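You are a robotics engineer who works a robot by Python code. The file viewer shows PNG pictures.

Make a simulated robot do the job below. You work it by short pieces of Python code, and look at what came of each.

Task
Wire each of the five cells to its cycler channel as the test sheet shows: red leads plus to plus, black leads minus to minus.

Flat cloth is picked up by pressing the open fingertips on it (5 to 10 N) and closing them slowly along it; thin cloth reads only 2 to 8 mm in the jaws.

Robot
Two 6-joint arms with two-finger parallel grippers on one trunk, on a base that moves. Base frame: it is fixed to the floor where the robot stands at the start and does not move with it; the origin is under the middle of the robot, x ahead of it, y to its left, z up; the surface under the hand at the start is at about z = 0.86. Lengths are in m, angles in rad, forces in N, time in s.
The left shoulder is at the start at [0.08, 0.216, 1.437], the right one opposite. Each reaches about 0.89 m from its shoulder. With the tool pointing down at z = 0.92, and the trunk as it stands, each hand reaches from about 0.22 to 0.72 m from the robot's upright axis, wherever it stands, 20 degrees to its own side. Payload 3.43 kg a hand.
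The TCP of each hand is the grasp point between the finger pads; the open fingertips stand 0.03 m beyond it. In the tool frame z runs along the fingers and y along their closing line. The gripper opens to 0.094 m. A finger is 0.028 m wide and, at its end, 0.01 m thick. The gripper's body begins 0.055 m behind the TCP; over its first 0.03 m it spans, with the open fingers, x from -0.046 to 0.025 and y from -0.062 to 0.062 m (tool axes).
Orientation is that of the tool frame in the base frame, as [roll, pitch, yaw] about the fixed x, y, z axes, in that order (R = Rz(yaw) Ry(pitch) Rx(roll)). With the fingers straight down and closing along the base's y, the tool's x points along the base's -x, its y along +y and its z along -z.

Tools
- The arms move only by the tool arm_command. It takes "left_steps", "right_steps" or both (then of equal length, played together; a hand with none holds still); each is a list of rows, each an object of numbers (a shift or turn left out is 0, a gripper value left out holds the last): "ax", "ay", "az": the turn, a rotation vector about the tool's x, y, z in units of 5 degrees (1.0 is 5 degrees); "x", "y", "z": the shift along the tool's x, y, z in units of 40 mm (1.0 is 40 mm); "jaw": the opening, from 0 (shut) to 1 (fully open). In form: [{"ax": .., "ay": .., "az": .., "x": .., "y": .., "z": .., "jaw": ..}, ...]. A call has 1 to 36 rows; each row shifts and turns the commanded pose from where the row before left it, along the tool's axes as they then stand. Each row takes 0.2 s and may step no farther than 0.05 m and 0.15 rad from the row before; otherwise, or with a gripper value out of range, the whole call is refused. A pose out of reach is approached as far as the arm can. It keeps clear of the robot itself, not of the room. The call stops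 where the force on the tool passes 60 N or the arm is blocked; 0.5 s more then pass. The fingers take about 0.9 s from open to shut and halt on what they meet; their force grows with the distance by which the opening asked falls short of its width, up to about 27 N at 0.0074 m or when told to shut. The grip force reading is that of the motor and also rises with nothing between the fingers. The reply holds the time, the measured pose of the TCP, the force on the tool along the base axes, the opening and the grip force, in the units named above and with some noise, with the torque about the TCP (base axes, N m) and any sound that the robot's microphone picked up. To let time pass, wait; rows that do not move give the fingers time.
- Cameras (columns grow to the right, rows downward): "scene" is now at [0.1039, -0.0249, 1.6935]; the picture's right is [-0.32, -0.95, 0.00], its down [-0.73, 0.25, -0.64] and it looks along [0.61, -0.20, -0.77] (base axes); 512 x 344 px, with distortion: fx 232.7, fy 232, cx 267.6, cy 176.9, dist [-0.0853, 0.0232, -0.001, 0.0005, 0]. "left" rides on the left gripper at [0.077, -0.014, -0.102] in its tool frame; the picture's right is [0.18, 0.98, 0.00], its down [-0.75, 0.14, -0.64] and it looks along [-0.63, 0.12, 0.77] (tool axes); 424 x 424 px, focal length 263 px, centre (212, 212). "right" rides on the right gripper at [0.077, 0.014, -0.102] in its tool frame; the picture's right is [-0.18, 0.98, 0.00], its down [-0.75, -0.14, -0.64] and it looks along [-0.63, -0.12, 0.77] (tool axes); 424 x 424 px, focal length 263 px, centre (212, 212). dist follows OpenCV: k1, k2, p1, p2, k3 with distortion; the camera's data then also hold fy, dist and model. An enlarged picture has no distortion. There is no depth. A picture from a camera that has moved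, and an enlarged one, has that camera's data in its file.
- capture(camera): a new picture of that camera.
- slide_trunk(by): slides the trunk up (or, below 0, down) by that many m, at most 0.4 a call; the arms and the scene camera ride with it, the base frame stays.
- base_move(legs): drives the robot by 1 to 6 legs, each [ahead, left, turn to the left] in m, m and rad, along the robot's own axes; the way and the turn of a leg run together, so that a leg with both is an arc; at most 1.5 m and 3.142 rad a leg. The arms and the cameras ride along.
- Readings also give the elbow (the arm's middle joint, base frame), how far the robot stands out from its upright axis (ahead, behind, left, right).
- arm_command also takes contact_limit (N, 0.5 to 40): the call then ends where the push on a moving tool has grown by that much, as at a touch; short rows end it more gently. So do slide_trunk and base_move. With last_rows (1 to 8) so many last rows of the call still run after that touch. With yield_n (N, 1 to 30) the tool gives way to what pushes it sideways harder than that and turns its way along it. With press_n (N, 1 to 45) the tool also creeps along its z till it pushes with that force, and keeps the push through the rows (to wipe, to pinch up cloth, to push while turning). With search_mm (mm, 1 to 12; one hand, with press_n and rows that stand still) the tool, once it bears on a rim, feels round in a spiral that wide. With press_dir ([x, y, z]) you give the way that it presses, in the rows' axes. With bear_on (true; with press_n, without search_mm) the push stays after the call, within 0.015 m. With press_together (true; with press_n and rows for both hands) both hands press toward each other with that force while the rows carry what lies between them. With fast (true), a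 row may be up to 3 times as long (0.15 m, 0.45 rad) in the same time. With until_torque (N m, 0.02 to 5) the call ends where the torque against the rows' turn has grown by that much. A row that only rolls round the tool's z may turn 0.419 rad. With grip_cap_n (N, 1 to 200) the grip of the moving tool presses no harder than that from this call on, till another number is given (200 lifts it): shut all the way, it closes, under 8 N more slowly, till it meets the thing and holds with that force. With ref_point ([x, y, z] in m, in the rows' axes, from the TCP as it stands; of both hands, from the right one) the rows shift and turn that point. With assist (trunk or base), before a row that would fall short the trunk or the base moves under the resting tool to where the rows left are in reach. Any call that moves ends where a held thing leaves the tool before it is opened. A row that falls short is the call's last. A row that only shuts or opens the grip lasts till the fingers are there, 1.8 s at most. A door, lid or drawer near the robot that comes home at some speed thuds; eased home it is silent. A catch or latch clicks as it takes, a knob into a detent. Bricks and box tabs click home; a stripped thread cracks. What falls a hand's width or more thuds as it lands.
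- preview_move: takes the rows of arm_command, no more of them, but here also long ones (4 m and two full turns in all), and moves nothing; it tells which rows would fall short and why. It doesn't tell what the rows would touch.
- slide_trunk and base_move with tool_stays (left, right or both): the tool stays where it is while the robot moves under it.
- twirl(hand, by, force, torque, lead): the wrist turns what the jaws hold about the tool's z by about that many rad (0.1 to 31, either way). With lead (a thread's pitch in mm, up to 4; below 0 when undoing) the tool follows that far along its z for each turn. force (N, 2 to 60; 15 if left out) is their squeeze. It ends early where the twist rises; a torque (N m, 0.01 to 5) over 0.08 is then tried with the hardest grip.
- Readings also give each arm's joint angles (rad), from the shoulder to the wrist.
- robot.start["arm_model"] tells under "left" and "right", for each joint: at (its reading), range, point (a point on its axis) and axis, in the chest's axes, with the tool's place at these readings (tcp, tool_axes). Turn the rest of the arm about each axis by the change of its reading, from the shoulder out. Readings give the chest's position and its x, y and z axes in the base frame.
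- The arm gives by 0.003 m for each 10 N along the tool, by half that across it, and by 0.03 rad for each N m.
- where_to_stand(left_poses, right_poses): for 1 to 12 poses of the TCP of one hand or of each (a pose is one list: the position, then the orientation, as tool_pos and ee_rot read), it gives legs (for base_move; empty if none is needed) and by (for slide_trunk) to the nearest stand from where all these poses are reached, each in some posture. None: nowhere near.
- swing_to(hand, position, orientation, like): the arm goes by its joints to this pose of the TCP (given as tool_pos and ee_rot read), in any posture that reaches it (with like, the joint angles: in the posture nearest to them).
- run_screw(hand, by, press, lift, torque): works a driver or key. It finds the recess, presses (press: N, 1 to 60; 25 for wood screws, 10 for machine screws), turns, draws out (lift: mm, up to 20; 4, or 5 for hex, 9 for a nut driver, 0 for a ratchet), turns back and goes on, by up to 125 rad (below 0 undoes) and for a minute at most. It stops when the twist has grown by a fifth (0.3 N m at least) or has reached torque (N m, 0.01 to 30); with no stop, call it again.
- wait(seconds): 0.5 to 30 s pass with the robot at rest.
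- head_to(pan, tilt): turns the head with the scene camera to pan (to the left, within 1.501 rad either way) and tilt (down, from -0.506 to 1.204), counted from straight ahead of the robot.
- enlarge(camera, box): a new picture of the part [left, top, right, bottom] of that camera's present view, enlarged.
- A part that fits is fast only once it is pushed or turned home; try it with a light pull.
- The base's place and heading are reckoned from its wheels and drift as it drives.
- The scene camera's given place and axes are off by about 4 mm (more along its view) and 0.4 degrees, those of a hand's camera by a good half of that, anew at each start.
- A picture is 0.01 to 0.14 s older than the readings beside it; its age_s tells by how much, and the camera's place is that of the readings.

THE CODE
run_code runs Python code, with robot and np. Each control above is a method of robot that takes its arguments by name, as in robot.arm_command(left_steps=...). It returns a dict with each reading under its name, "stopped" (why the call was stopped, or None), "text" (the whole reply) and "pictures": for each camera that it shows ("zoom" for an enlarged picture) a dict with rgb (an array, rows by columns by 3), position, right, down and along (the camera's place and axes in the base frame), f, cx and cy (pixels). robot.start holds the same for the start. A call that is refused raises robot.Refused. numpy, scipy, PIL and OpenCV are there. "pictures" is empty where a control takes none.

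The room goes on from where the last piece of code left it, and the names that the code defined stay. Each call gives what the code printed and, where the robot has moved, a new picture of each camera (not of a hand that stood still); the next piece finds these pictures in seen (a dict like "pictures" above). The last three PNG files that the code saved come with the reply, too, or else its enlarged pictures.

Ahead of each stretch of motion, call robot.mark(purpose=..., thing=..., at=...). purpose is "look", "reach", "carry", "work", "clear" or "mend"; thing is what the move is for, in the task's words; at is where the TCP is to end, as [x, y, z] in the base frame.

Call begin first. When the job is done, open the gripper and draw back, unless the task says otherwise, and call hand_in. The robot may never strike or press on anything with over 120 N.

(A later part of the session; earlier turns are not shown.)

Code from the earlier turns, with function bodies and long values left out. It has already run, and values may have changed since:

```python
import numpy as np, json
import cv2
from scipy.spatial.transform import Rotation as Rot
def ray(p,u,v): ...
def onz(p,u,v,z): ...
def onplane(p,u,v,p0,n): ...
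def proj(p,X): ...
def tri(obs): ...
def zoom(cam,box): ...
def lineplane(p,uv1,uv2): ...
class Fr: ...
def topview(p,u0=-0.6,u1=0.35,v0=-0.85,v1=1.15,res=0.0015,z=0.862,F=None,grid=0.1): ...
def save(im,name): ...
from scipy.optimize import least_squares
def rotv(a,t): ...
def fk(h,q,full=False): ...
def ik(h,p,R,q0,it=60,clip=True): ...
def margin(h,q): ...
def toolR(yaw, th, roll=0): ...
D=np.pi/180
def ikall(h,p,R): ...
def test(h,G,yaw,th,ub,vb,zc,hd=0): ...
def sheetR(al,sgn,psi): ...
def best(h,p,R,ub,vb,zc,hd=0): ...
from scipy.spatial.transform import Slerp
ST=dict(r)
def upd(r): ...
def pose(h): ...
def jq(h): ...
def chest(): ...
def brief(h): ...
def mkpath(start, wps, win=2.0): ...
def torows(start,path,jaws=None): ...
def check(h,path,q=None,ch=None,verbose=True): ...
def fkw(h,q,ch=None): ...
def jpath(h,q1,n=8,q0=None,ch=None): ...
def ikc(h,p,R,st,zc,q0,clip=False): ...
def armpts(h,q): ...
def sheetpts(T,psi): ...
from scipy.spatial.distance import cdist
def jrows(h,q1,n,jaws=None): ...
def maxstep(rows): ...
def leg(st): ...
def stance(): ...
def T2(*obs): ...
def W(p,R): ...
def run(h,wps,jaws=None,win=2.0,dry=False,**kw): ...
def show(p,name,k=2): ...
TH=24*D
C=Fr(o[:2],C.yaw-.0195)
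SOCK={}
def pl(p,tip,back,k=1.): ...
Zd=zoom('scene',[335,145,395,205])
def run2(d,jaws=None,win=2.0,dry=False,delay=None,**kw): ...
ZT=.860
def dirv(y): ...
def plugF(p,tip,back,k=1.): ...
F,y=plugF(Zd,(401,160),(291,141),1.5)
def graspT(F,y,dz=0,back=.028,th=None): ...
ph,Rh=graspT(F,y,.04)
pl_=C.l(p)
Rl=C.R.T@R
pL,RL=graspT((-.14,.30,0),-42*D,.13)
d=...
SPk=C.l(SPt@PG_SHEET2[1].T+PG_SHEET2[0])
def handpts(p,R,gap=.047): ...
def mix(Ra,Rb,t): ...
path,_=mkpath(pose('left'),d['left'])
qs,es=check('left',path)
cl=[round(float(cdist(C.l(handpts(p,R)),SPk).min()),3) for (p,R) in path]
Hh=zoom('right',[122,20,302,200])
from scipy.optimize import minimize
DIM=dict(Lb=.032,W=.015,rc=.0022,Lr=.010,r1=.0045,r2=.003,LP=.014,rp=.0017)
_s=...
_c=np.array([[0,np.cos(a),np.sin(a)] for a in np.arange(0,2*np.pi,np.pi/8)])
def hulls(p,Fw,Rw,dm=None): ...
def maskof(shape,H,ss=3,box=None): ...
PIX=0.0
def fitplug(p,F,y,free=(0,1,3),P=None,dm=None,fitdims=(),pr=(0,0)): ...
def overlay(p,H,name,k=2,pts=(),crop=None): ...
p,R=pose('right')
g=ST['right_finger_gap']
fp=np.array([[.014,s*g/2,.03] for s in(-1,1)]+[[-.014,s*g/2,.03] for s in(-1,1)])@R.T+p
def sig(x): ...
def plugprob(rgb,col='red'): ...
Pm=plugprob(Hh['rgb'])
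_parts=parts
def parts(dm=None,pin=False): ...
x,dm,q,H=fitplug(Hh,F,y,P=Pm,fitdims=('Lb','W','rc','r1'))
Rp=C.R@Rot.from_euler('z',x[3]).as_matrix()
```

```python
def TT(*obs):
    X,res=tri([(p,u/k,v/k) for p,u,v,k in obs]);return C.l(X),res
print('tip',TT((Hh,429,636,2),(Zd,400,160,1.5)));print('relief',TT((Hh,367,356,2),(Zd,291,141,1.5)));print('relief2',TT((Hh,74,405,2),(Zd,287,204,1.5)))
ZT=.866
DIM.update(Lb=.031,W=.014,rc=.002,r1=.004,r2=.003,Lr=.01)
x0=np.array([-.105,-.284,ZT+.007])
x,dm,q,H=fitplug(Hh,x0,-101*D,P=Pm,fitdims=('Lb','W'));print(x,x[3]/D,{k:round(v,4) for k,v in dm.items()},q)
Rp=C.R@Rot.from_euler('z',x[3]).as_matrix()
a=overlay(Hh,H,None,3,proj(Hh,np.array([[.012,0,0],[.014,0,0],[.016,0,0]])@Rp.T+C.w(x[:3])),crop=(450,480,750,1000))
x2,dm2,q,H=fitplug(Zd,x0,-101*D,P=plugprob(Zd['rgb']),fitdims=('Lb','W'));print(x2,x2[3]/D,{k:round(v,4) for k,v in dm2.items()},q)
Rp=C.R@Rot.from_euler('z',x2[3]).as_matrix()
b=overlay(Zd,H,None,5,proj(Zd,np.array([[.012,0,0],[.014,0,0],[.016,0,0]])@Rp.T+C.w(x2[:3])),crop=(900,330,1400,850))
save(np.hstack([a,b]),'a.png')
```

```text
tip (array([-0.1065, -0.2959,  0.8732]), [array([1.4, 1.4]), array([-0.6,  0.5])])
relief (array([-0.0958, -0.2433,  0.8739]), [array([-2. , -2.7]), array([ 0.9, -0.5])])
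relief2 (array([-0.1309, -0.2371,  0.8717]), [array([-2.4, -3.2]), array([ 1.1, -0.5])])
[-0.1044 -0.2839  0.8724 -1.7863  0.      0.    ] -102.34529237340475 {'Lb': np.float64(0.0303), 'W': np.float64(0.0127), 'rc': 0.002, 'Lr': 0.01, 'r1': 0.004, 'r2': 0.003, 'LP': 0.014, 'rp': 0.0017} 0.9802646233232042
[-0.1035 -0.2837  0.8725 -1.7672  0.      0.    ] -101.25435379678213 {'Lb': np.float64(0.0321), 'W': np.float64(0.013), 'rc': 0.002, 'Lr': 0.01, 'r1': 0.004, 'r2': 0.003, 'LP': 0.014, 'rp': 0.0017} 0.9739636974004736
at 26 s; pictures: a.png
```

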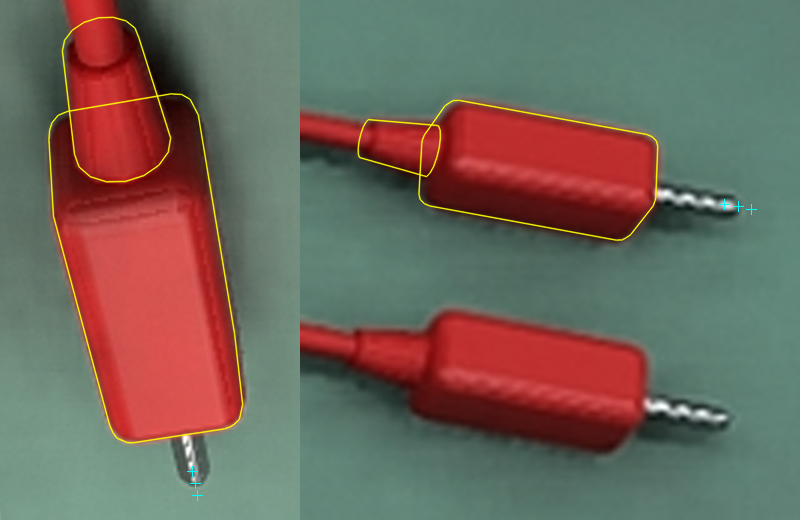

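```python
DIM.update(Lb=.031,W=.013,rc=.002,r1=.0038,r2=.0028,Lr=.009);HP=.0065
x,dm,q,H=fitplug(Hh,[-.1044,-.284,ZT+HP],-102*D,P=Pm);print(x,x[3]/D)
F,y=x[:3],x[3]
pg,Rg=graspT(F,y,0,back=.027)
_=run('right',[(*W(pg+[0,0,.02],Rg),.015),(*W(pg+[0,0,.004],Rg),.012)],win=1.5)
p,R=pose('right')
rows=torows((p,R),[(p+[0,0,-.002*i],R) for i in range(1,6)])
upd(robot.arm_command(right_steps=rows,contact_limit=3));brief('right');print(pg)
```

```text
[-0.1043 -0.2836  0.8725 -1.7885  0.      0.    ] -102.4722112935335
right rows 4 max err 0.0000 min margins [1.68 1.55 0.61 2.43 0.59 1.25] max dq 0.08 end q [ 0.18  0.61  0.65 -0.43 -1.31  1.75]
right t 27.5 stopped None | C [-0.0979 -0.2568  0.9033] F [0.805 0.045 0.6  ] T [-0.008  -0.0116  0.03  ] gap 0.0276 grip 0.0 q [ 0.178  0.621  0.627 -0.438 -1.3    1.763] chest z 1.4977
   > right joints allow a turn about the tool's z of: [1.222, -4.712]
   miss [-0.0005 -0.0004 -0.0002] [ 0.0041 -0.0004  0.0057]
right t 29.1 stopped None | C [-0.0978 -0.2566  0.8933] F [0.6528 0.3222 1.5   ] T [ 0.0447 -0.0223 -0.01  ] gap 0.0274 grip 0.0 q [ 0.178  0.653  0.532 -0.447 -1.243  1.789] chest z 1.4977
   > right joints allow a turn about the tool's z of: [1.222, -4.712]
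[-0.0985 -0.2572  0.8991]
at 29 s; pictures: scene, right
```

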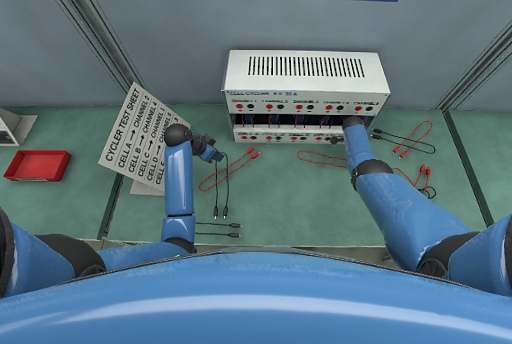

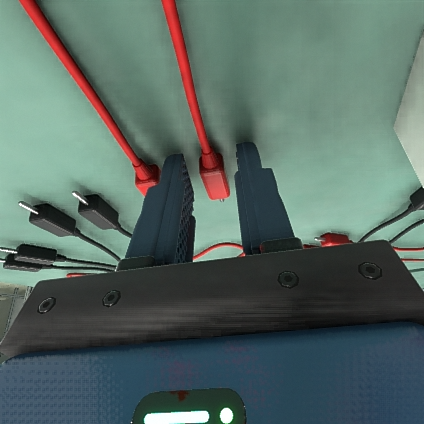

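```python
H2=zoom('right',[152,120,272,240]);P2=plugprob(H2['rgb'])
def fitmulti(views,x0,free=(0,1,2,3),fitdims=(),dm=None):
    dm=dict(dm or DIM);x0=np.r_[x0,np.zeros(6-len(x0))];sc=np.array([.002,.002,.002,.05,.05,.08])
    def RR(x): return C.R@Rot.from_euler('xyz',[x[5],x[4],x[3]]).as_matrix()
    B=[]
    for p,P in views:
        H=np.vstack(hulls(p,C.w(x0[:3]),RR(x0),dm));m=int(.4*np.ptp(H,axis=0).max())+6;hh,ww=P.shape
        box=(max(0,int(H[:,0].min())-m),max(0,int(H[:,1].min())-m),min(ww,int(H[:,0].max())+m),min(hh,int(H[:,1].max())+m))
        B.append((p,box,P[box[1]:box[3],box[0]:box[2]]-.5,maskof(P.shape,hulls(p,C.w(x0[:3]),RR(x0),dm),box=box).sum()))
    def un(v):
        x=x0.copy();x[list(free)]+=v[:len(free)]*sc[list(free)];d=dict(dm)
        for i,k in enumerate(fitdims): d[k]=dm[k]+v[len(free)+i]*.0007
        return x,d
    def cost(v):
        x,d=un(v);return -1e4*sum((maskof(None,hulls(p,C.w(x[:3]),RR(x),d),box=box)*Pb).sum()/a for p,box,Pb,a in B)
    n=len(free)+len(fitdims);v=np.zeros(n)
    for s in(2,1,.4): v=minimize(cost,v,method='Nelder-Mead',options=dict(initial_simplex=v+np.vstack([np.zeros(n),s*np.eye(n)]),xatol=.02,fatol=.2,maxfev=150*n)).x
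    x,d=un(v);return x,d,[hulls(p,C.w(x[:3]),RR(x),d) for p,_ in views]
x,dm,Hs=fitmulti([(Hh,Pm),(H2,P2)],[-.1044,-.286,.87,-102*D],fitdims=('Lb','W'));print(x,x[3]/D,dm['Lb'],dm['W'])
p,R=pose('right');g=ST['right_finger_gap']
overlay(H2,Hs[1],'a.png',2,proj(H2,np.array([[.014,s*g/2,.03] for s in(-1,1)]+[[-.014,s*g/2,.03] for s in(-1,1)])@R.T+p))
upd(robot.wait(seconds=.5));brief('right')
```

```text
[-0.1044 -0.2859  0.8715 -1.7807  0.      0.    ] -102.02847103516817 0.03240718286622664 0.012258770072816949
right t 29.6 stopped None | C [-0.0979 -0.2566  0.8933] F [ 0.7245 -0.0713  0.9   ] T [-0.0161 -0.0233  0.01  ] gap 0.0274 grip 0.0 q [ 0.178  0.653  0.534 -0.445 -1.244  1.789] chest z 1.4977
at 30 s; pictures: scene, a.png
```

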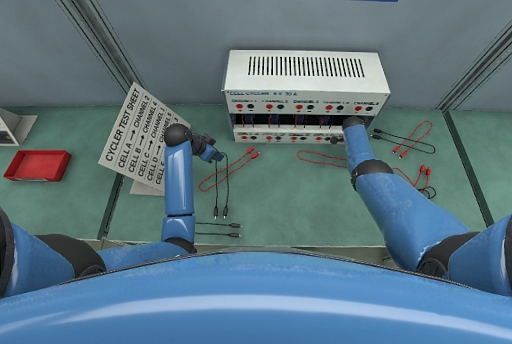

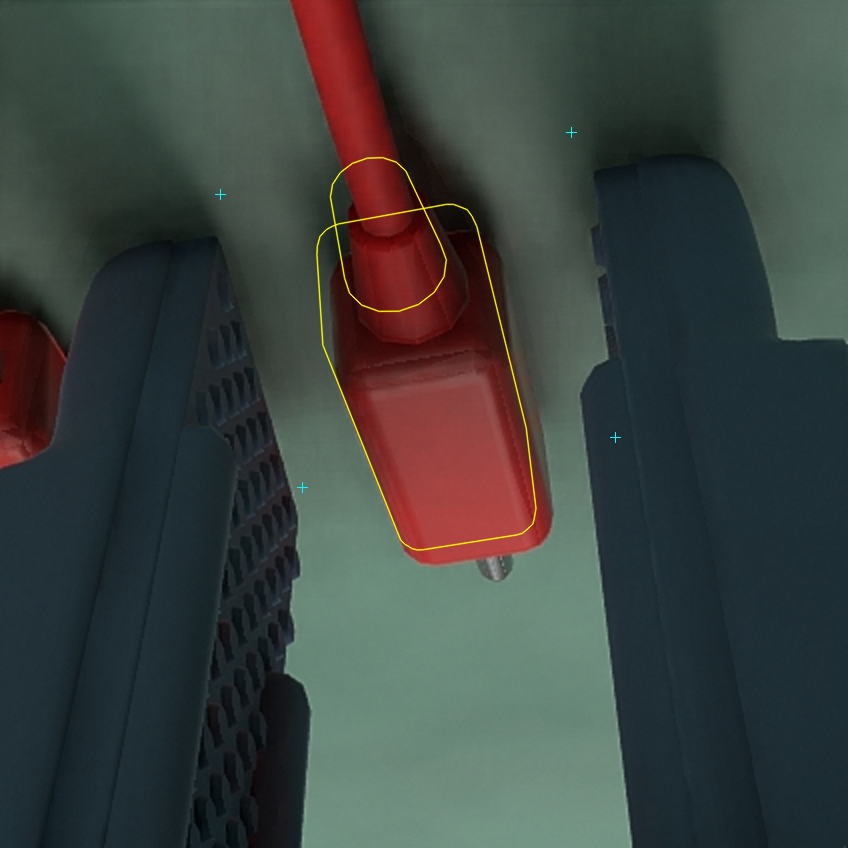

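```python
def camrel(pic,h):
    p,R=pose(h);return R.T@(pic['position']-p),(R.T@np.array([pic['right'],pic['down'],pic['along']]).T).T
print(camrel(H2,'right'),H2['f'],H2['cx'],H2['cy'],H2['age_s'])
H3=zoom('right',[152,120,272,240]);print(camrel(H3,'right'),H3['f'],H3['cx'],H3['cy'])
c=robot.capture(camera='right')['pictures']['right'];print(camrel(c,'right'))
print(Hh['f'],Hh['cx'],Hh['cy'],C.l(Hh['position']),C.l(H2['position']),C.l(H3['position']))
print(ST['right_tool_pos'],ST['right_ee_rot'],np.abs(H3['rgb'].astype(int)-H2['rgb']).mean())
```

```text
(array([ 0.0755,  0.0136, -0.1031]), array([[-0.1844,  0.9828, -0.0025],
       [-0.753 , -0.1428, -0.6424],
       [-0.6317, -0.1166,  0.7664]])) 929.1 212.0 325.1 0.12
(array([ 0.0755,  0.0135, -0.103 ]), array([[-0.1843,  0.9828, -0.0021],
       [-0.753 , -0.1426, -0.6423],
       [-0.6316, -0.1169,  0.7665]])) 929.1 212.0 325.1
(array([ 0.0755,  0.0135, -0.103 ]), array([[-0.1843,  0.9828, -0.0021],
       [-0.753 , -0.1426, -0.6423],
       [-0.6316, -0.1169,  0.7665]]))
619.4 212.0 452.3 [-0.0636 -0.1505  0.9943] [-0.0603 -0.1513  0.9565] [-0.0604 -0.1513  0.9565]
[0.7299, -0.458, 0.8933] [3.141, 0.421, 1.169] 2.63249451168862
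at 30 s; pictures: 069_zoom.png
```

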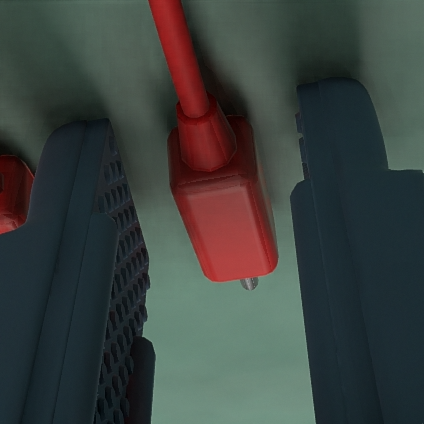

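```python
Rw=C.R@Rh;pw=C.w((-0.097,-0.2588,0.9332))
print(Rw.T@(Hh['position']-pw),(Rw.T@np.array([Hh['right'],Hh['down'],Hh['along']]).T).T)
p,R=pose('right');fp=np.array([[.014,s*g/2,.03] for s in(-1,1)])
print(proj(Hh,fp@Rw.T+pw)/2.356+[122,20],proj(H2,fp@R.T+p)/3.533+[152,120],proj(c,fp@R.T+p))
print(fkw('right',np.array([0.182,0.553,0.848,-0.421,-1.424,1.658]))[1].T@Rw)
save(np.hstack([cv2.resize(c['rgb'][120:240,152:272],None,fx=4,fy=4,interpolation=cv2.INTER_CUBIC),cv2.resize(Hh['rgb'][236:424,71:353],(480,320),interpolation=cv2.INTER_CUBIC).tolist()+[[[0,0,0]]*480]*160]).astype(np.uint8),'a.png')
```

```text
[ 0.078   0.0129 -0.1016] [[-0.1844  0.9829  0.    ]
 [-0.7564 -0.1419 -0.6387]
 [-0.6276 -0.1178  0.7696]]
[[185.9425 153.9765]
 [235.451  145.4184]] [[183.0947 147.6626]
 [232.7245 138.8945]] [[183.3188 147.5583]
 [232.9754 138.7928]]
[[ 1.     -0.0011 -0.0024]
 [ 0.0011  1.      0.    ]
 [ 0.0024 -0.      1.    ]]
at 30 s; pictures: a.png
```

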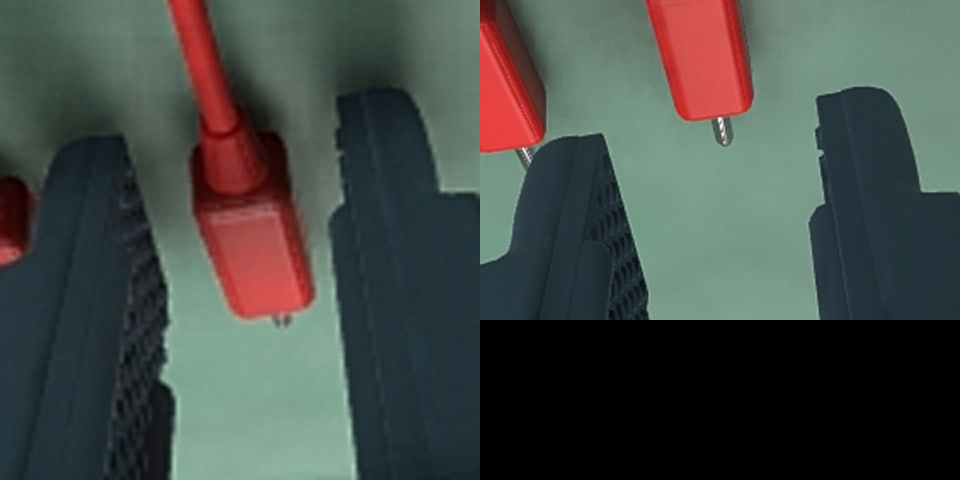

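```python
print('fk now',C.l(fkw('right',jq('right'))[0]),'reported',C.l(pose('right')[0]))
print('fk hover',C.l(fkw('right',np.array([0.182,0.553,0.848,-0.421,-1.424,1.658]))[0]),(-0.097,-0.2588,0.9332))
CAMAX={'right':np.array([[-0.1843,0.9828,0],[-0.7532,-0.1413,-0.6425],[-0.6315,-0.1184,0.7663]]),'left':np.array([[0.1843,0.9828,0],[-0.7532,0.1413,-0.6425],[-0.6315,0.1184,0.7663]])}
CAMP={'right':np.array([.077,.014,-.102]),'left':np.array([.077,-.014,-.102])}
def rig(pic,h,pR):
    q=dict(pic);p,R=pR;q['position']=p+R@CAMP[h];q['right'],q['down'],q['along']=CAMAX[h]@R.T;return q
qh=np.array([0.182,0.553,0.848,-0.421,-1.424,1.658])
V={'cam':(Hh,H2),'tool':(rig(Hh,'right',(pw,Rw)),rig(H2,'right',pose('right'))),'fk':(rig(Hh,'right',fkw('right',qh)),rig(H2,'right',fkw('right',jq('right'))))}
for k,(a,b) in V.items():
    A=TT((a,367,356,2),(b,384,222,2));B=TT((a,429,632,2),(b,495,566,2));print(k,A,B,np.linalg.norm(A[0]-B[0]))
    print('  cam',C.l(a['position']),C.l(b['position']))
```

```text
fk now [-0.0978 -0.2562  0.8922] reported [-0.0979 -0.2566  0.8933]
fk hover [-0.0971 -0.2577  0.9313] (-0.097, -0.2588, 0.9332)
cam (array([-0.094 , -0.2412,  0.878 ]), [array([2.6, 0. ]), array([-4.6,  0.1])]) (array([-0.1042, -0.2891,  0.8777]), [array([ 2.2, -0.1]), array([-3.8,  0.2])]) 0.04900794454218639
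  cam [-0.0636 -0.1505  0.9943] [-0.0603 -0.1513  0.9565]
tool (array([-0.0976, -0.2529,  0.8657]), [array([-0.6, -0. ]), array([1.1, 0. ])]) (array([-0.1087, -0.3059,  0.8662]), [array([-0.1,  0. ]), array([0.2, 0. ])]) 0.054098264721579865
  cam [-0.0627 -0.1515  0.9951] [-0.0597 -0.1504  0.9549]
fk (array([-0.0964, -0.2488,  0.8678]), [array([0.6, 0.1]), array([-0.8,  0.1])]) (array([-0.1071, -0.3002,  0.868 ]), [array([0.7, 0. ]), array([-1.1,  0.1])]) 0.052539507003330835
  cam [-0.0628 -0.1505  0.9935] [-0.0598 -0.15    0.9539]
at 30 s; pictures: none, as the robot has not moved
```

```python
Hh_,H2_=V['tool']
x,dm,Hs=fitmulti([(Hh_,Pm),(H2_,P2)],[-.106,-.293,.866,-102*D],fitdims=('Lb','W','r1','Lr'));print(x,x[3]/D,{k:round(v,4) for k,v in dm.items()})
DIM.update(Lr=.009)
x,dm,Hs=fitmulti([(Hh_,Pm),(H2_,P2)],x[:4],fitdims=('Lb','W'));print(x,x[3]/D,{k:round(v,4) for k,v in dm.items()})
Rp=C.R@Rot.from_euler('z',x[3]).as_matrix();tp=np.array([[.012,0,0],[.014,0,0]])@Rp.T+C.w(x[:3])
save(np.hstack([overlay(Hh_,Hs[0],None,3,proj(Hh_,tp),crop=(450,480,750,1000)),overlay(H2_,Hs[1],None,2,proj(H2_,tp),crop=(280,130,620,650))]),'a.png')
```

```text
[-0.1064 -0.2942  0.8658 -1.7849  0.      0.    ] -102.26712134987137 {'Lb': np.float64(0.0324), 'W': np.float64(0.0134), 'rc': 0.002, 'Lr': np.float64(0.0257), 'r1': np.float64(0.0025), 'r2': 0.0028, 'LP': 0.014, 'rp': 0.0017}
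[-0.1063 -0.2935  0.8664 -1.7908  0.      0.    ] -102.60433888636099 {'Lb': np.float64(0.0344), 'W': np.float64(0.0132), 'rc': 0.002, 'Lr': 0.009, 'r1': 0.0038, 'r2': 0.0028, 'LP': 0.014, 'rp': 0.0017}
at 30 s; pictures: a.png
```

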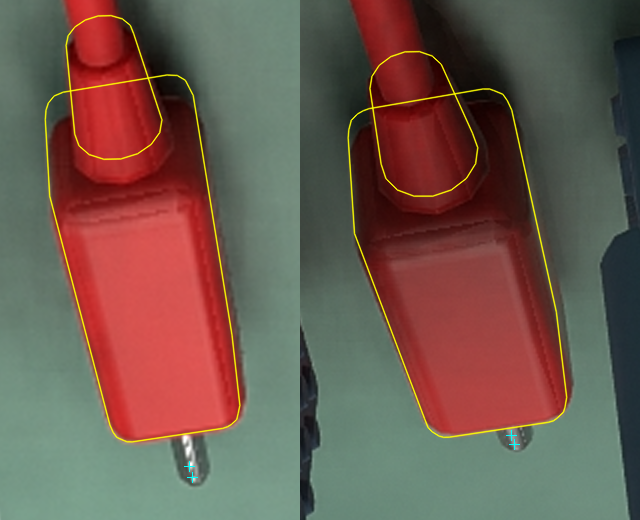

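```python
def prob(p,F,col):
    f=cv2.GaussianBlur(p['rgb'].astype(np.float32),(0,0),.6)+4
    R,G,B=f[...,0],f[...,1],f[...,2]
    if col=='red': P=sig(((R-G)/(R+G)-.13)/.03)
    else: P=sig((.12-(G-R)/G)/.02)*sig((.15-(R-G)/(R+G))/.03)*sig((150-G)/10)
    isf=((B-G)/G>.06)&((B-R)/B>.2)
    P[isf]=0.
    k=int(p['f']*.0058/np.linalg.norm(C.w(F)-p['position']))|1
    P=cv2.morphologyEx(P,cv2.MORPH_OPEN,cv2.getStructuringElement(cv2.MORPH_ELLIPSE,(k,k)))
    P[isf]=0.5
    return P
Pm=prob(Hh_,x[:3],'red');P2=prob(H2_,x[:3],'red')
DIM.update(Lb=.032,W=.014,Lr=.009,r1=.004,r2=.003)
x,dm,Hs=fitmulti([(Hh_,Pm),(H2_,P2)],x[:4],fitdims=('Lb','W'));print(x,x[3]/D,{k:round(v,4) for k,v in dm.items()})
Rp=C.R@Rot.from_euler('z',x[3]).as_matrix();tp=np.array([[.012,0,0],[.014,0,0]])@Rp.T+C.w(x[:3])
a=np.hstack([overlay(Hh_,Hs[0],None,3,proj(Hh_,tp),crop=(450,480,750,1000)),overlay(H2_,Hs[1],None,2,proj(H2_,tp),crop=(280,130,620,650))])
b=cv2.resize((P2*255).astype(np.uint8),None,fx=2,fy=2)[130:650,280:620]
save(np.hstack([a,np.dstack([b]*3)]),'a.png')
print('F ahead of TCP',(x[:3]-C.l(pose('right')[0]))@dirv(x[3]))
```

```text
[-0.1061 -0.2933  0.8665 -1.7899  0.      0.    ] -102.55421735969287 {'Lb': np.float64(0.0339), 'W': np.float64(0.0134), 'rc': 0.002, 'Lr': 0.009, 'r1': 0.004, 'r2': 0.003, 'LP': 0.014, 'rp': 0.0017}
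F ahead of TCP 0.03759583499426297
at 30 s; pictures: a.png
```

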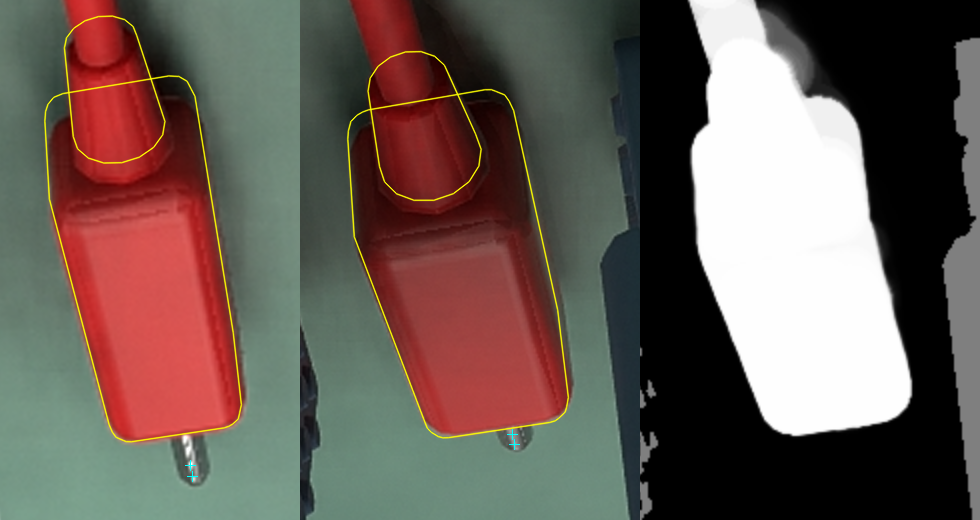

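```python
p,R=pose('right');dw=C.R@dirv(x[3])
path=[(p+dw*.0035,R),(p+dw*.007,R)]+[(p+dw*.007+[0,0,-.0012*i],R) for i in range(1,6)]
upd(robot.arm_command(right_steps=torows((p,R),path),contact_limit=3));brief('right')
```

```text
right t 30.9 stopped stopped in row 4 (right hand): the force on the tool changed by as much as was asked; the commanded pose now lies on the row's line, as far along as the tool got | C [-0.1004 -0.2645  0.8941] F [-0.9838 -0.1792 -0.8   ] T [0.   0.   0.03] gap 0.0278 grip 0.4 q [ 0.192  0.654  0.531 -0.447 -1.237  1.777] chest z 1.4977
   > right joints allow a turn about the tool's z of: [1.222, -4.712]
   > stopped in row 4 (right hand): the force on the tool changed by as much as was asked; the commanded pose now lies on the row's line, as far along as the tool got
at 31 s; pictures: scene, right
```

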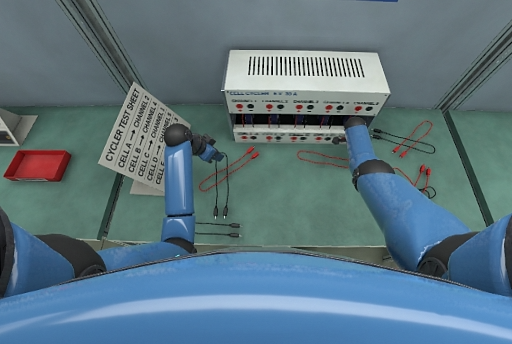

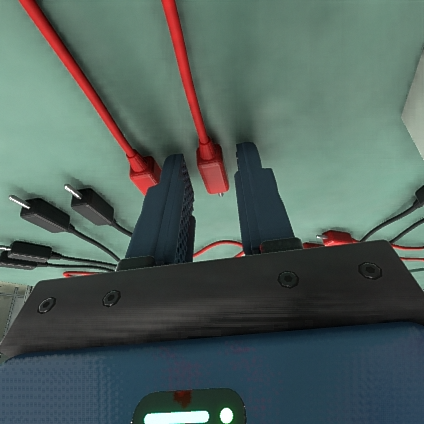

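```python
ZT=.860;HP=.007;ZG=.894
upd(robot.arm_command(right_steps=[dict(jaw=0)]));brief('right')
def hz(h,box): return rig(zoom(h,box),h,pose(h))
def hc(h): return rig(robot.capture(camera=h)['pictures'][h],h,pose(h))
Hg=hz('right',[152,120,272,240]);PGR=pose('right')
RI=toolR(0,TH)
p,R=pose('right');pc=C.l(p);Rc=C.R.T@R
tgt=SOCK['B+']+[-.064,0,.027]
robot.mark(purpose='carry',thing='red lead to cell B plus',at=[float(v) for v in C.w(tgt+[.034,0,0])])
_=run('right',[(*W(pc+[-.005,.01,.05],Rc),.02),(*W((-.13,-.1,.965),toolR(-45*D,TH)),.035),(*W(tgt+[-.035,-.03,.015],RI),.035),(*W(tgt,RI),.015)])
Hi=hz('right',[132,110,292,270]);Hi0=hc('right')
save(np.hstack([Hg['rgb'],Hi['rgb']]),'a.png')
```

```text
right t 31.9 stopped None | C [-0.1002 -0.2642  0.8941] F [0.0088 0.5098 0.4   ] T [0.0179 0.0134 0.    ] gap 0.013 grip 26.6 q [ 0.192  0.656  0.527 -0.449 -1.236  1.778] chest z 1.4977
   > right joints allow a turn about the tool's z of: [1.222, -4.712]
right rows 22 max err 0.0000 min margins [1.44 1.32 0.58 2.42 0.5  1.25] max dq 0.14 end q [-0.43  0.46  0.98 -0.2  -1.07  0.51]
right t 36.8 stopped None | C [-0.0631  0.1287  0.9265] F [-0.3935 -0.0717  0.5   ] T [-0.0045 -0.0313  0.01  ] gap 0.0129 grip 26.6 q [-0.429  0.466  0.972 -0.201 -1.065  0.508] chest z 1.4977
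   > right joints allow a turn about the tool's z of: [2.443, -3.491]
   miss [-0.0009 -0.0007 -0.0015] [-0.0033  0.0001 -0.0051]
at 37 s; pictures: scene, right, a.png
```

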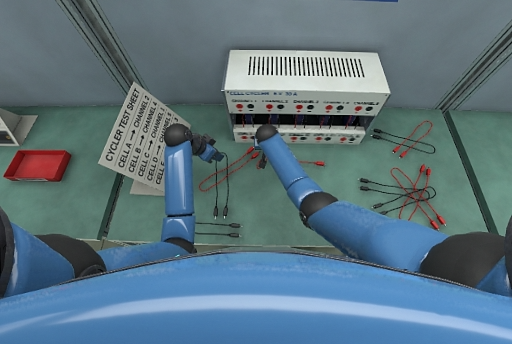

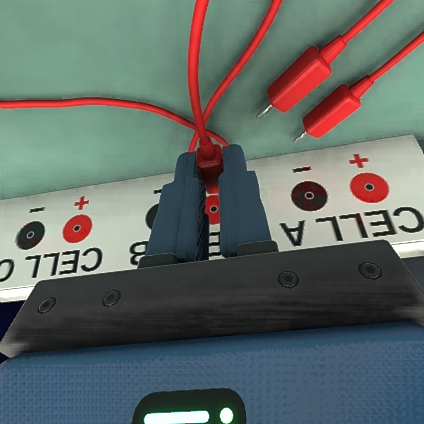

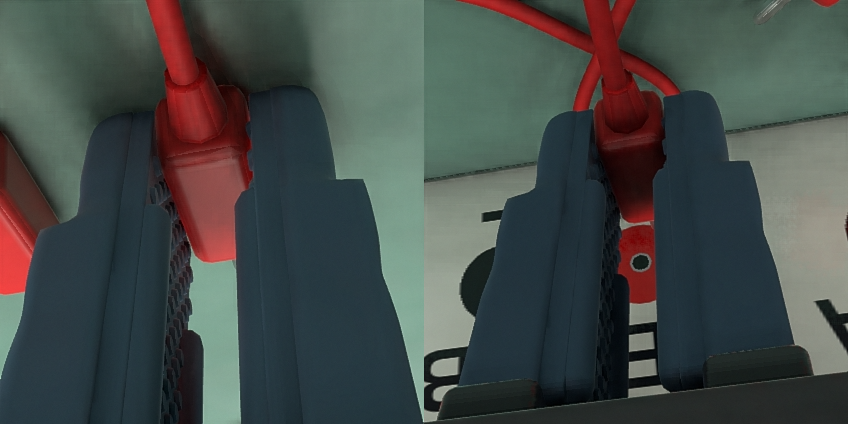

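```python
def rectify(p,S,half=.02,res=.0002):
    a=np.arange(half,-half,-res)-res/2;Z_,V_=np.meshgrid(a,a,indexing='ij')
    P=C.w(np.stack([np.full(V_.size,S[0]),S[1]+V_.ravel(),S[2]+Z_.ravel()],1))
    uv=(proj(p,P)-.5).astype(np.float32).reshape(V_.shape+(2,))
    return cv2.remap(np.ascontiguousarray(p['rgb']),uv[...,0],uv[...,1],cv2.INTER_LINEAR),a
def ringT(res=.0002):
    a=np.arange(-21,22)*res;r=np.hypot(*np.meshgrid(a,a))
    return cv2.GaussianBlur(((r>.002)&(r<.003)).astype(np.float32),(0,0),1.5)
def findsock(h,S,half=.016,pR=None):
    c=hc(h) if h!='scene' else robot.capture(camera='scene')['pictures']['scene']
    uv=proj(c,C.w(S))[0];hh,ww=c['rgb'].shape[:2]
    if not(8<uv[0]<ww-8 and 8<uv[1]<hh-8): return None
    x0=int(np.clip(uv[0]-45,0,ww-90));y0=int(np.clip(uv[1]-45,0,hh-90));box=[x0,y0,x0+90,y0+90]
    z=hz(h,box) if h!='scene' else zoom(h,box)
    im,a=rectify(z,S,half);g=im[...,1].astype(np.float32)
    m=cv2.matchTemplate(g,ringT(),cv2.TM_CCOEFF_NORMED);i,j=np.unravel_index(m.argmax(),m.shape)
    def sub(v,k): return k+(0.5*(v[k-1]-v[k+1])/(v[k-1]-2*v[k]+v[k+1]) if 0<k<len(v)-1 else 0)
    ii,jj=sub(m[:,j],i)+21,sub(m[i],j)+21
    X=np.array([S[0],S[1]+np.interp(jj,np.arange(len(a)),a),S[2]+np.interp(ii,np.arange(len(a)),a)])
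    im=im.copy();cv2.circle(im,(int(round(jj)),int(round(ii))),22,(255,255,0),1)
    return dict(X=X,o=C.l(z['position']),score=float(m.max()),im=im)
ob={k:findsock('right',SOCK[k]) for k in('A+','A-','B+','C+','C-')}
for k,o in ob.items(): print(k,o['X'],o['X']-SOCK[k],round(o['score'],2))
save(np.hstack([o['im'] for o in ob.values()]),'a.png')
Zs=zoom('scene',[225,125,365,220]);show(Zs,'b.png',1.6)
```

```text
A+ [0.     0.2324 0.8995] [ 0.     -0.0036  0.0015] 0.81
A- [0.     0.1913 0.8992] [ 0.     -0.0047  0.0012] 0.8
B+ [0.     0.1213 0.8989] [ 0.     -0.0067  0.0009] 0.82
C+ [0.     0.0101 0.8983] [ 0.     -0.0099  0.0003] 0.82
C- [ 0.     -0.0311  0.8981] [ 0.     -0.0111  0.0001] 0.81
at 37 s; pictures: a.png, b.png
```

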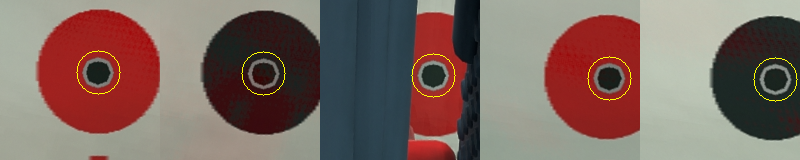

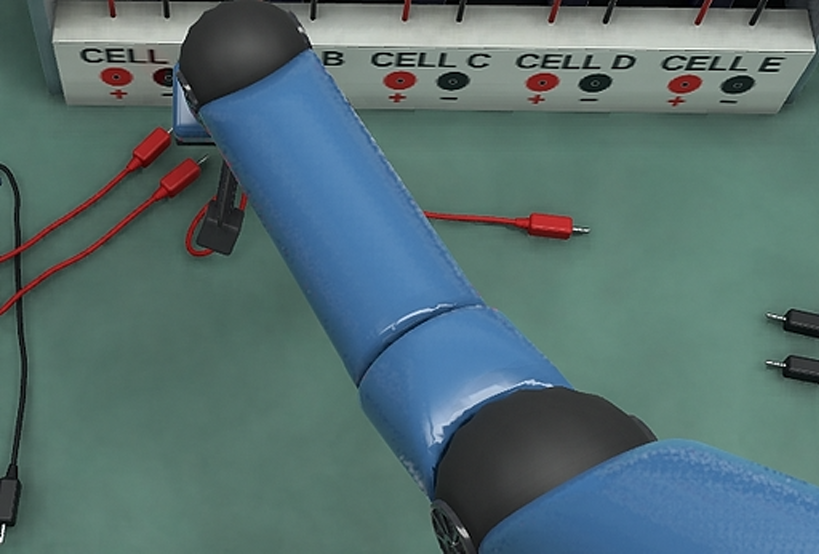

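```python
def panelfit(ob,key,verbose=True):
    ks=[k for k,o in ob.items() if o and o['score']>.55]
    def pos(x,k): return SOCK[key]+x[:3]+Rot.from_euler('xyz',[x[4],0,x[3]]).apply(SOCK[k]-SOCK[key])
    def res(x):
        r=[]
        for k in ks:
            o=ob[k];d=o['X']-o['o'];d/=np.linalg.norm(d);e=pos(x,k)-o['o'];r+=list((e-d*(e@d))/.0002)
        return np.array(r+[x[3]/.01,x[4]/.005,x[0]/.02])
    s=least_squares(res,np.zeros(5),loss='soft_l1');x=s.x
    if verbose:print('panel',key,ks,'socket',pos(x,key),'off',x[:3],'yaw %.4f roll %.4f'%(x[3],x[4]),'rms mm %.2f'%(np.sqrt((s.fun[:-3]**2).mean())*.2))
    return pos(x,key),x
Sx,xp=panelfit(ob,'B+')
# plug in the hand, from the picture at the grasp
Pg=prob(Hg,x[:3],'red')
DIM.update(Lb=.032,W=.014,Lr=.009,r1=.004,r2=.003)
for fr in [(0,1),(0,1,2)]:
    xg,_,Hs=fitmulti([(Hg,Pg)],[x[0],x[1],.8665,x[3]],free=fr);pg_,Rg_=PGR
    print(fr,xg,'in tool',Rg_.T@(C.w(xg[:3])-pg_),'ahead',(xg[:3]-C.l(pg_))@dirv(xg[3]),'lat',(xg[:3]-C.l(pg_))@dirv(xg[3]+np.pi/2))
    if fr==(0,1): im1=overlay(Hg,Hs[0],None,2,crop=(250,60,600,600))
print('tool yaw',np.arctan2(*(C.R.T@Rg_)[[1,0],2])/D)
save(np.hstack([im1,overlay(Hg,Hs[0],None,2,crop=(250,60,600,600))]),'a.png')
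```

```text
panel B+ ['A+', 'A-', 'B+', 'C+', 'C-'] socket [-0.0049  0.1219  0.9014] off [-0.0049 -0.0061  0.0034] yaw -0.0012 roll 0.0044 rms mm 0.01
(0, 1) [-0.1064 -0.2923  0.8665 -1.7899  0.      0.    ] in tool [-0.0149  0.      0.037 ] ahead 0.028805704987127274 lat -2.3147442267880637e-05
(0, 1, 2) [-0.105  -0.2888  0.8695 -1.7899  0.      0.    ] in tool [-0.0127  0.0006  0.0327] ahead 0.025037869468284818 lat 0.0006062545725837228
tool yaw -102.61381392750751
at 37 s; pictures: a.png
```

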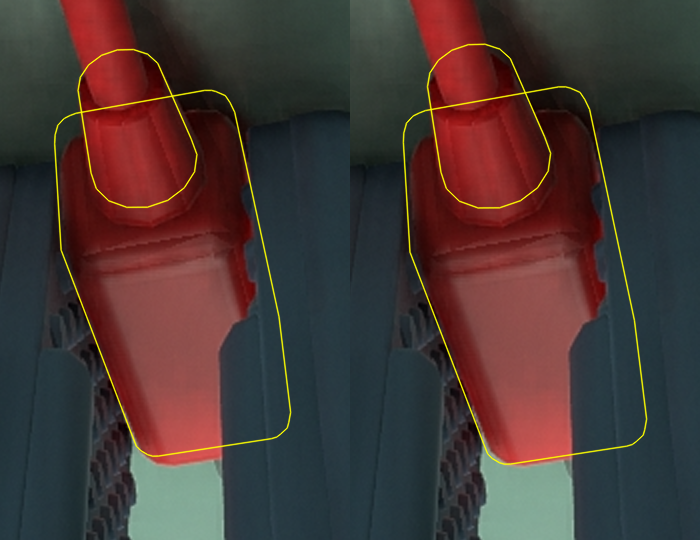

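```python
from scipy.ndimage import map_coordinates
def fingermask(rgb):
    f=cv2.GaussianBlur(rgb.astype(np.float32),(0,0),1.5)+4;R,G,B=f[...,0],f[...,1],f[...,2]
    m=(((B-G)/G>.06)&((B-R)/B>.2)).astype(np.uint8)
    m=cv2.morphologyEx(m,cv2.MORPH_OPEN,np.ones((5,5),np.uint8));return cv2.morphologyEx(m,cv2.MORPH_CLOSE,np.ones((9,9),np.uint8))
def outline(H,n=120):
    H=np.vstack([H,H[:1]]).astype(float);s=np.r_[0,np.cumsum(np.linalg.norm(np.diff(H,axis=0),axis=1))]
    t=np.linspace(0,s[-1],n,endpoint=False);f=lambda t:np.stack([np.interp(t%s[-1],s,H[:,k]) for k in(0,1)],1)
    P=f(t);T=f(t+1)-f(t-1);T/=np.linalg.norm(T,axis=1,keepdims=True);return P,np.stack([T[:,1],-T[:,0]],1)
def RRx(x): return C.R@Rot.from_euler('xyz',[x[5],x[4],x[3]]).as_matrix()
def edgefit(pics,x0,free=(0,1,3),fitdims=(),sigs=(4,2,1.2)):
    dm=dict(DIM);x0=np.r_[x0,np.zeros(6-len(x0))];sc=np.array([.001,.001,.001,.03,.03,.05]);n=len(free)+len(fitdims);v=np.zeros(n)
    def un(v):
        x=x0.copy();x[list(free)]+=v[:len(free)]*sc[list(free)];d=dict(dm)
        for i,k in enumerate(fitdims): d[k]=dm[k]+v[len(free)+i]*.0005
        return x,d
    for sg in sigs:
        x,d=un(v);G=[]
        for p in pics:
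            s=sg*max(.45,p['f']/np.linalg.norm(C.w(x[:3])-p['position'])/6000)
            f=np.sqrt(p['rgb'].astype(np.float32)+2);f=cv2.GaussianBlur(f,(0,0),s)
            gx=cv2.Sobel(f,-1,1,0)*s/8;gy=cv2.Sobel(f,-1,0,1)*s/8
            ok=1-cv2.dilate(fingermask(p['rgb']),np.ones((int(3*s)|1,)*2,np.uint8))
            band=np.vstack([_c*.005+[-d['Lb'],0,0],_c*.005+[-d['Lb']-.02,0,0]])@RRx(x).T+C.w(x[:3])
            cv2.fillConvexPoly(ok,cv2.convexHull(proj(p,band).astype(np.float32))[:,0].round().astype(np.int32),0)
            G.append((p,gx,gy,ok.astype(np.float32)))
        def cost(v):
            x,d=un(v);c=0
            for p,gx,gy,ok in G:
                P,N=outline(hulls(p,C.w(x[:3]),RRx(x),d)[0]);uv=(P-.5).astype(np.float32)[None]
                sm=lambda a:cv2.remap(a,uv[...,0],uv[...,1],cv2.INTER_LINEAR)[0]
                g=np.linalg.norm(sm(gx)*N[:,:1]+sm(gy)*N[:,1:],axis=1);w=sm(ok)
                c-=(np.tanh(g/1.6)*w).sum()/(w.sum()+5)
            return c
        v=minimize(cost,v,method='Nelder-Mead',options=dict(initial_simplex=v+np.vstack([np.zeros(n),sg/2.5*np.eye(n)]),xatol=.02,fatol=1e-4,maxfev=150*n)).x
    x,d=un(v);return x,d,[hulls(p,C.w(x[:3]),RRx(x),d) for p in pics],-cost(v)/len(pics)
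DIM.update(Lb=.031,W=.014)
x,dm,Hs,q=edgefit([Hh_,H2_],[-.1063,-.2937,.8665,-102.5*D],free=(0,1,2,3),fitdims=('Lb','W','rc'));print(x,x[3]/D,{k:round(v,4) for k,v in dm.items()},q)
Rp=RRx(x);tp=np.array([[.012,0,0],[.014,0,0]])@Rp.T+C.w(x[:3])
a=[overlay(Hh_,Hs[0],None,3,proj(Hh_,tp),crop=(450,480,750,1020)),overlay(H2_,Hs[1],None,2,proj(H2_,tp),crop=(280,130,620,670))]
DIM.update({k:float(dm[k]) for k in('Lb','W','rc')})
xg,_,Hs,q=edgefit([Hg],x,free=(0,1));print(xg,q,'ahead',(xg[:3]-C.l(pg_))@dirv(xg[3]),'lat',(xg[:3]-C.l(pg_))@dirv(xg[3]+np.pi/2))
save(np.hstack(a+[overlay(Hg,Hs[0],None,2,crop=(250,60,600,600))]),'a.png')
```

```text
[-0.1063 -0.2948  0.8654 -1.777   0.      0.    ] -101.81383351672801 {'Lb': np.float64(0.032), 'W': np.float64(0.014), 'rc': np.float64(0.0026), 'Lr': 0.009, 'r1': 0.004, 'r2': 0.003, 'LP': 0.014, 'rp': 0.0017} 0.5645483737794803
[-0.1055 -0.297   0.8654 -1.777   0.      0.    ] 0.3461923067903206 ahead 0.033173815835224135 lat 0.0015218791217371998
at 37 s; pictures: a.png
```

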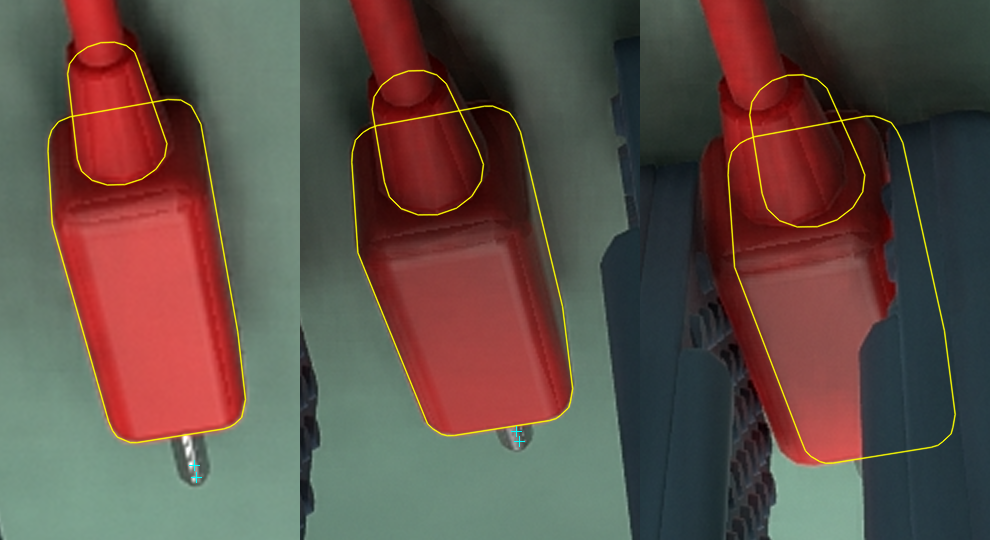

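```python
PANEL=np.array([-.0049,-.0061,.0034])
ahead=.032;drop=.028
seat=Sx+[-ahead,0,drop]
p,R=pose('right');RIw=C.R@RI
pre=seat+[-.018,0,0]
path=[(p+(C.w(pre)-p)*t,mix(R,RIw,t)) for t in(.5,1)]+[(C.w(pre),RIw)]
upd(robot.arm_command(right_steps=torows((p,R),path)));brief('right');print(pre,seat)
ob2={k:findsock('right',SOCK[k]+PANEL,half=.01) for k in('A+','A-','B+','C+','C-')}
Sx2,_=panelfit(ob2,'B+')
Hi=hz('right',[172,150,252,230]);p,R=pose('right')
Fh=C.l(p)+[ahead,0,-drop]
overlay(Hi,hulls(Hi,C.w(Fh),C.R),'a.png',1.5,proj(Hi,C.w([Fh+[.014,0,0],Sx2])))
```

```text
right t 37.6 stopped None | C [-0.056   0.121   0.9282] F [ 0.7337 -0.6795  0.3   ] T [0.0179 0.0134 0.01  ] gap 0.0129 grip 26.4 q [-0.41   0.483  0.948 -0.197 -1.056  0.497] chest z 1.4977
   > right joints allow a turn about the tool's z of: [2.443, -3.491]
[-0.0549  0.1219  0.9294] [-0.0369  0.1219  0.9294]
panel B+ ['A+', 'A-', 'C+', 'C-'] socket [-0.0059  0.1219  0.9019] off [-0.0059 -0.0061  0.0039] yaw -0.0029 roll 0.0020 rms mm 0.01
at 38 s; pictures: scene, right, a.png
```

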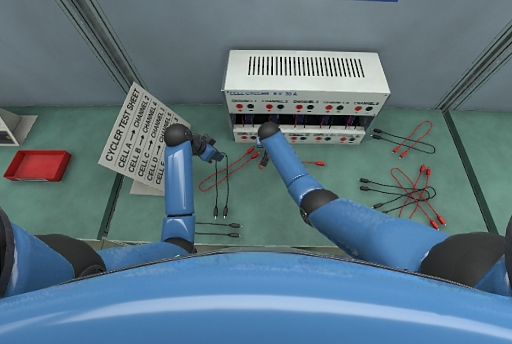

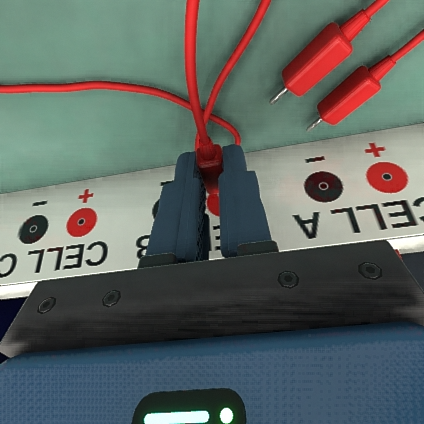

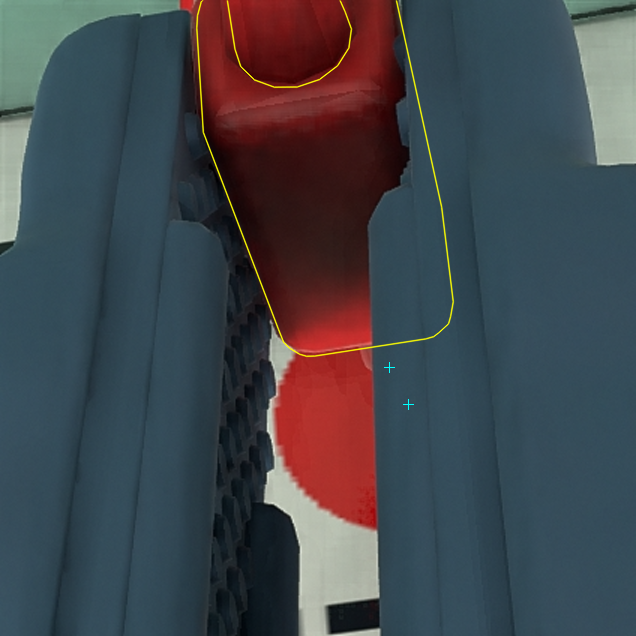

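```python
seat=Sx2+[-ahead,0,drop];p,R=pose('right');pc=C.l(p)
pts=[[pc[0]+.001,seat[1],seat[2]]]+[[u,seat[1],seat[2]] for u in np.linspace(pc[0]+.003,seat[0]+.004,7)]
robot.mark(purpose='work',thing='push red plug into cell B plus',at=[float(v) for v in C.w(seat)])
upd(robot.arm_command(right_steps=torows((p,R),[(C.w(q),R) for q in pts]),contact_limit=12));brief('right');print(seat)
Zs=zoom('scene',[230,115,300,165]);Hi=hz('right',[152,130,272,250]);show(Hi,'a.png',1)
```

```text
right t 39.5 stopped None | C [-0.0382  0.1231  0.9265] F [-5.2683  0.4633 -4.7   ] T [-0.0207  0.2808  0.01  ] gap 0.0129 grip 27.4 q [-0.396  0.564  0.817 -0.192 -1.012  0.489] chest z 1.4977
   > right joints allow a turn about the tool's z of: [2.443, -3.491]
[-0.0379  0.1219  0.9299]
at 40 s; pictures: scene, right, a.png
```

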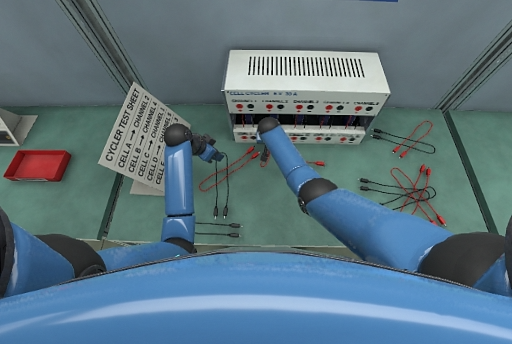

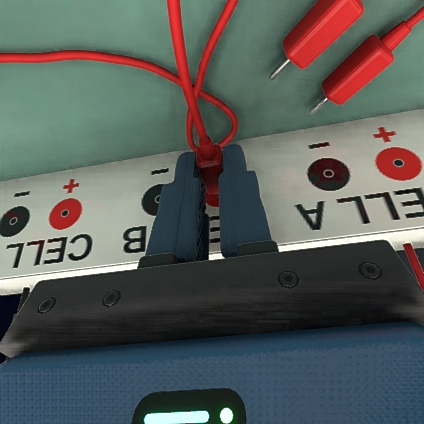

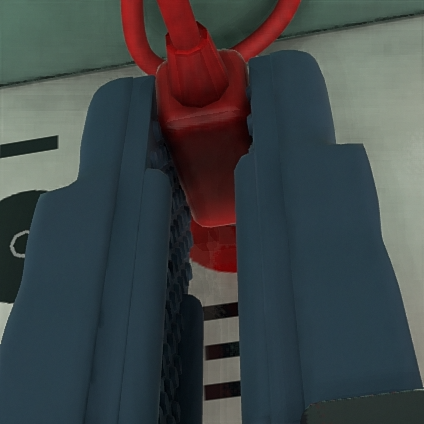

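```python
p,R=pose('right');print('tool rot vs plan',Rot.from_matrix(C.R.T@R@RI.T).as_rotvec())
ob3={k:findsock('right',SOCK[k]+PANEL,half=.01) for k in('A+','A-','C+','C-')}
Sx3,_=panelfit(ob3,'B+')
Ft=RI.T@np.array([ahead,0,-drop]);Fw=p+R@Ft;Rpw=R@RI.T
print('F',C.l(Fw),'tip',C.l(Fw+Rpw@[.014,0,0]))
Hi=hz('right',[172,140,252,220])
Hi['rgb']=(255*(Hi['rgb']/255.)**.6).astype(np.uint8)
overlay(Hi,hulls(Hi,Fw,Rpw),'a.png',2,proj(Hi,[Fw+Rpw@[.014,0,0],C.w(Sx3)]))
Lz=hz('left',[100,150,200,250]);show(Lz,'b.png',1.5)
```

```text
tool rot vs plan [-0.0033  0.0119 -0.0058]
panel B+ ['A+', 'A-', 'C+', 'C-'] socket [-0.0055  0.1231  0.9009] off [-0.0055 -0.0049  0.0029] yaw -0.0045 roll 0.0004 rms mm 0.01
F [-0.0065  0.1228  0.8981] tip [0.0075 0.1227 0.898 ]
at 40 s; pictures: a.png, b.png
```

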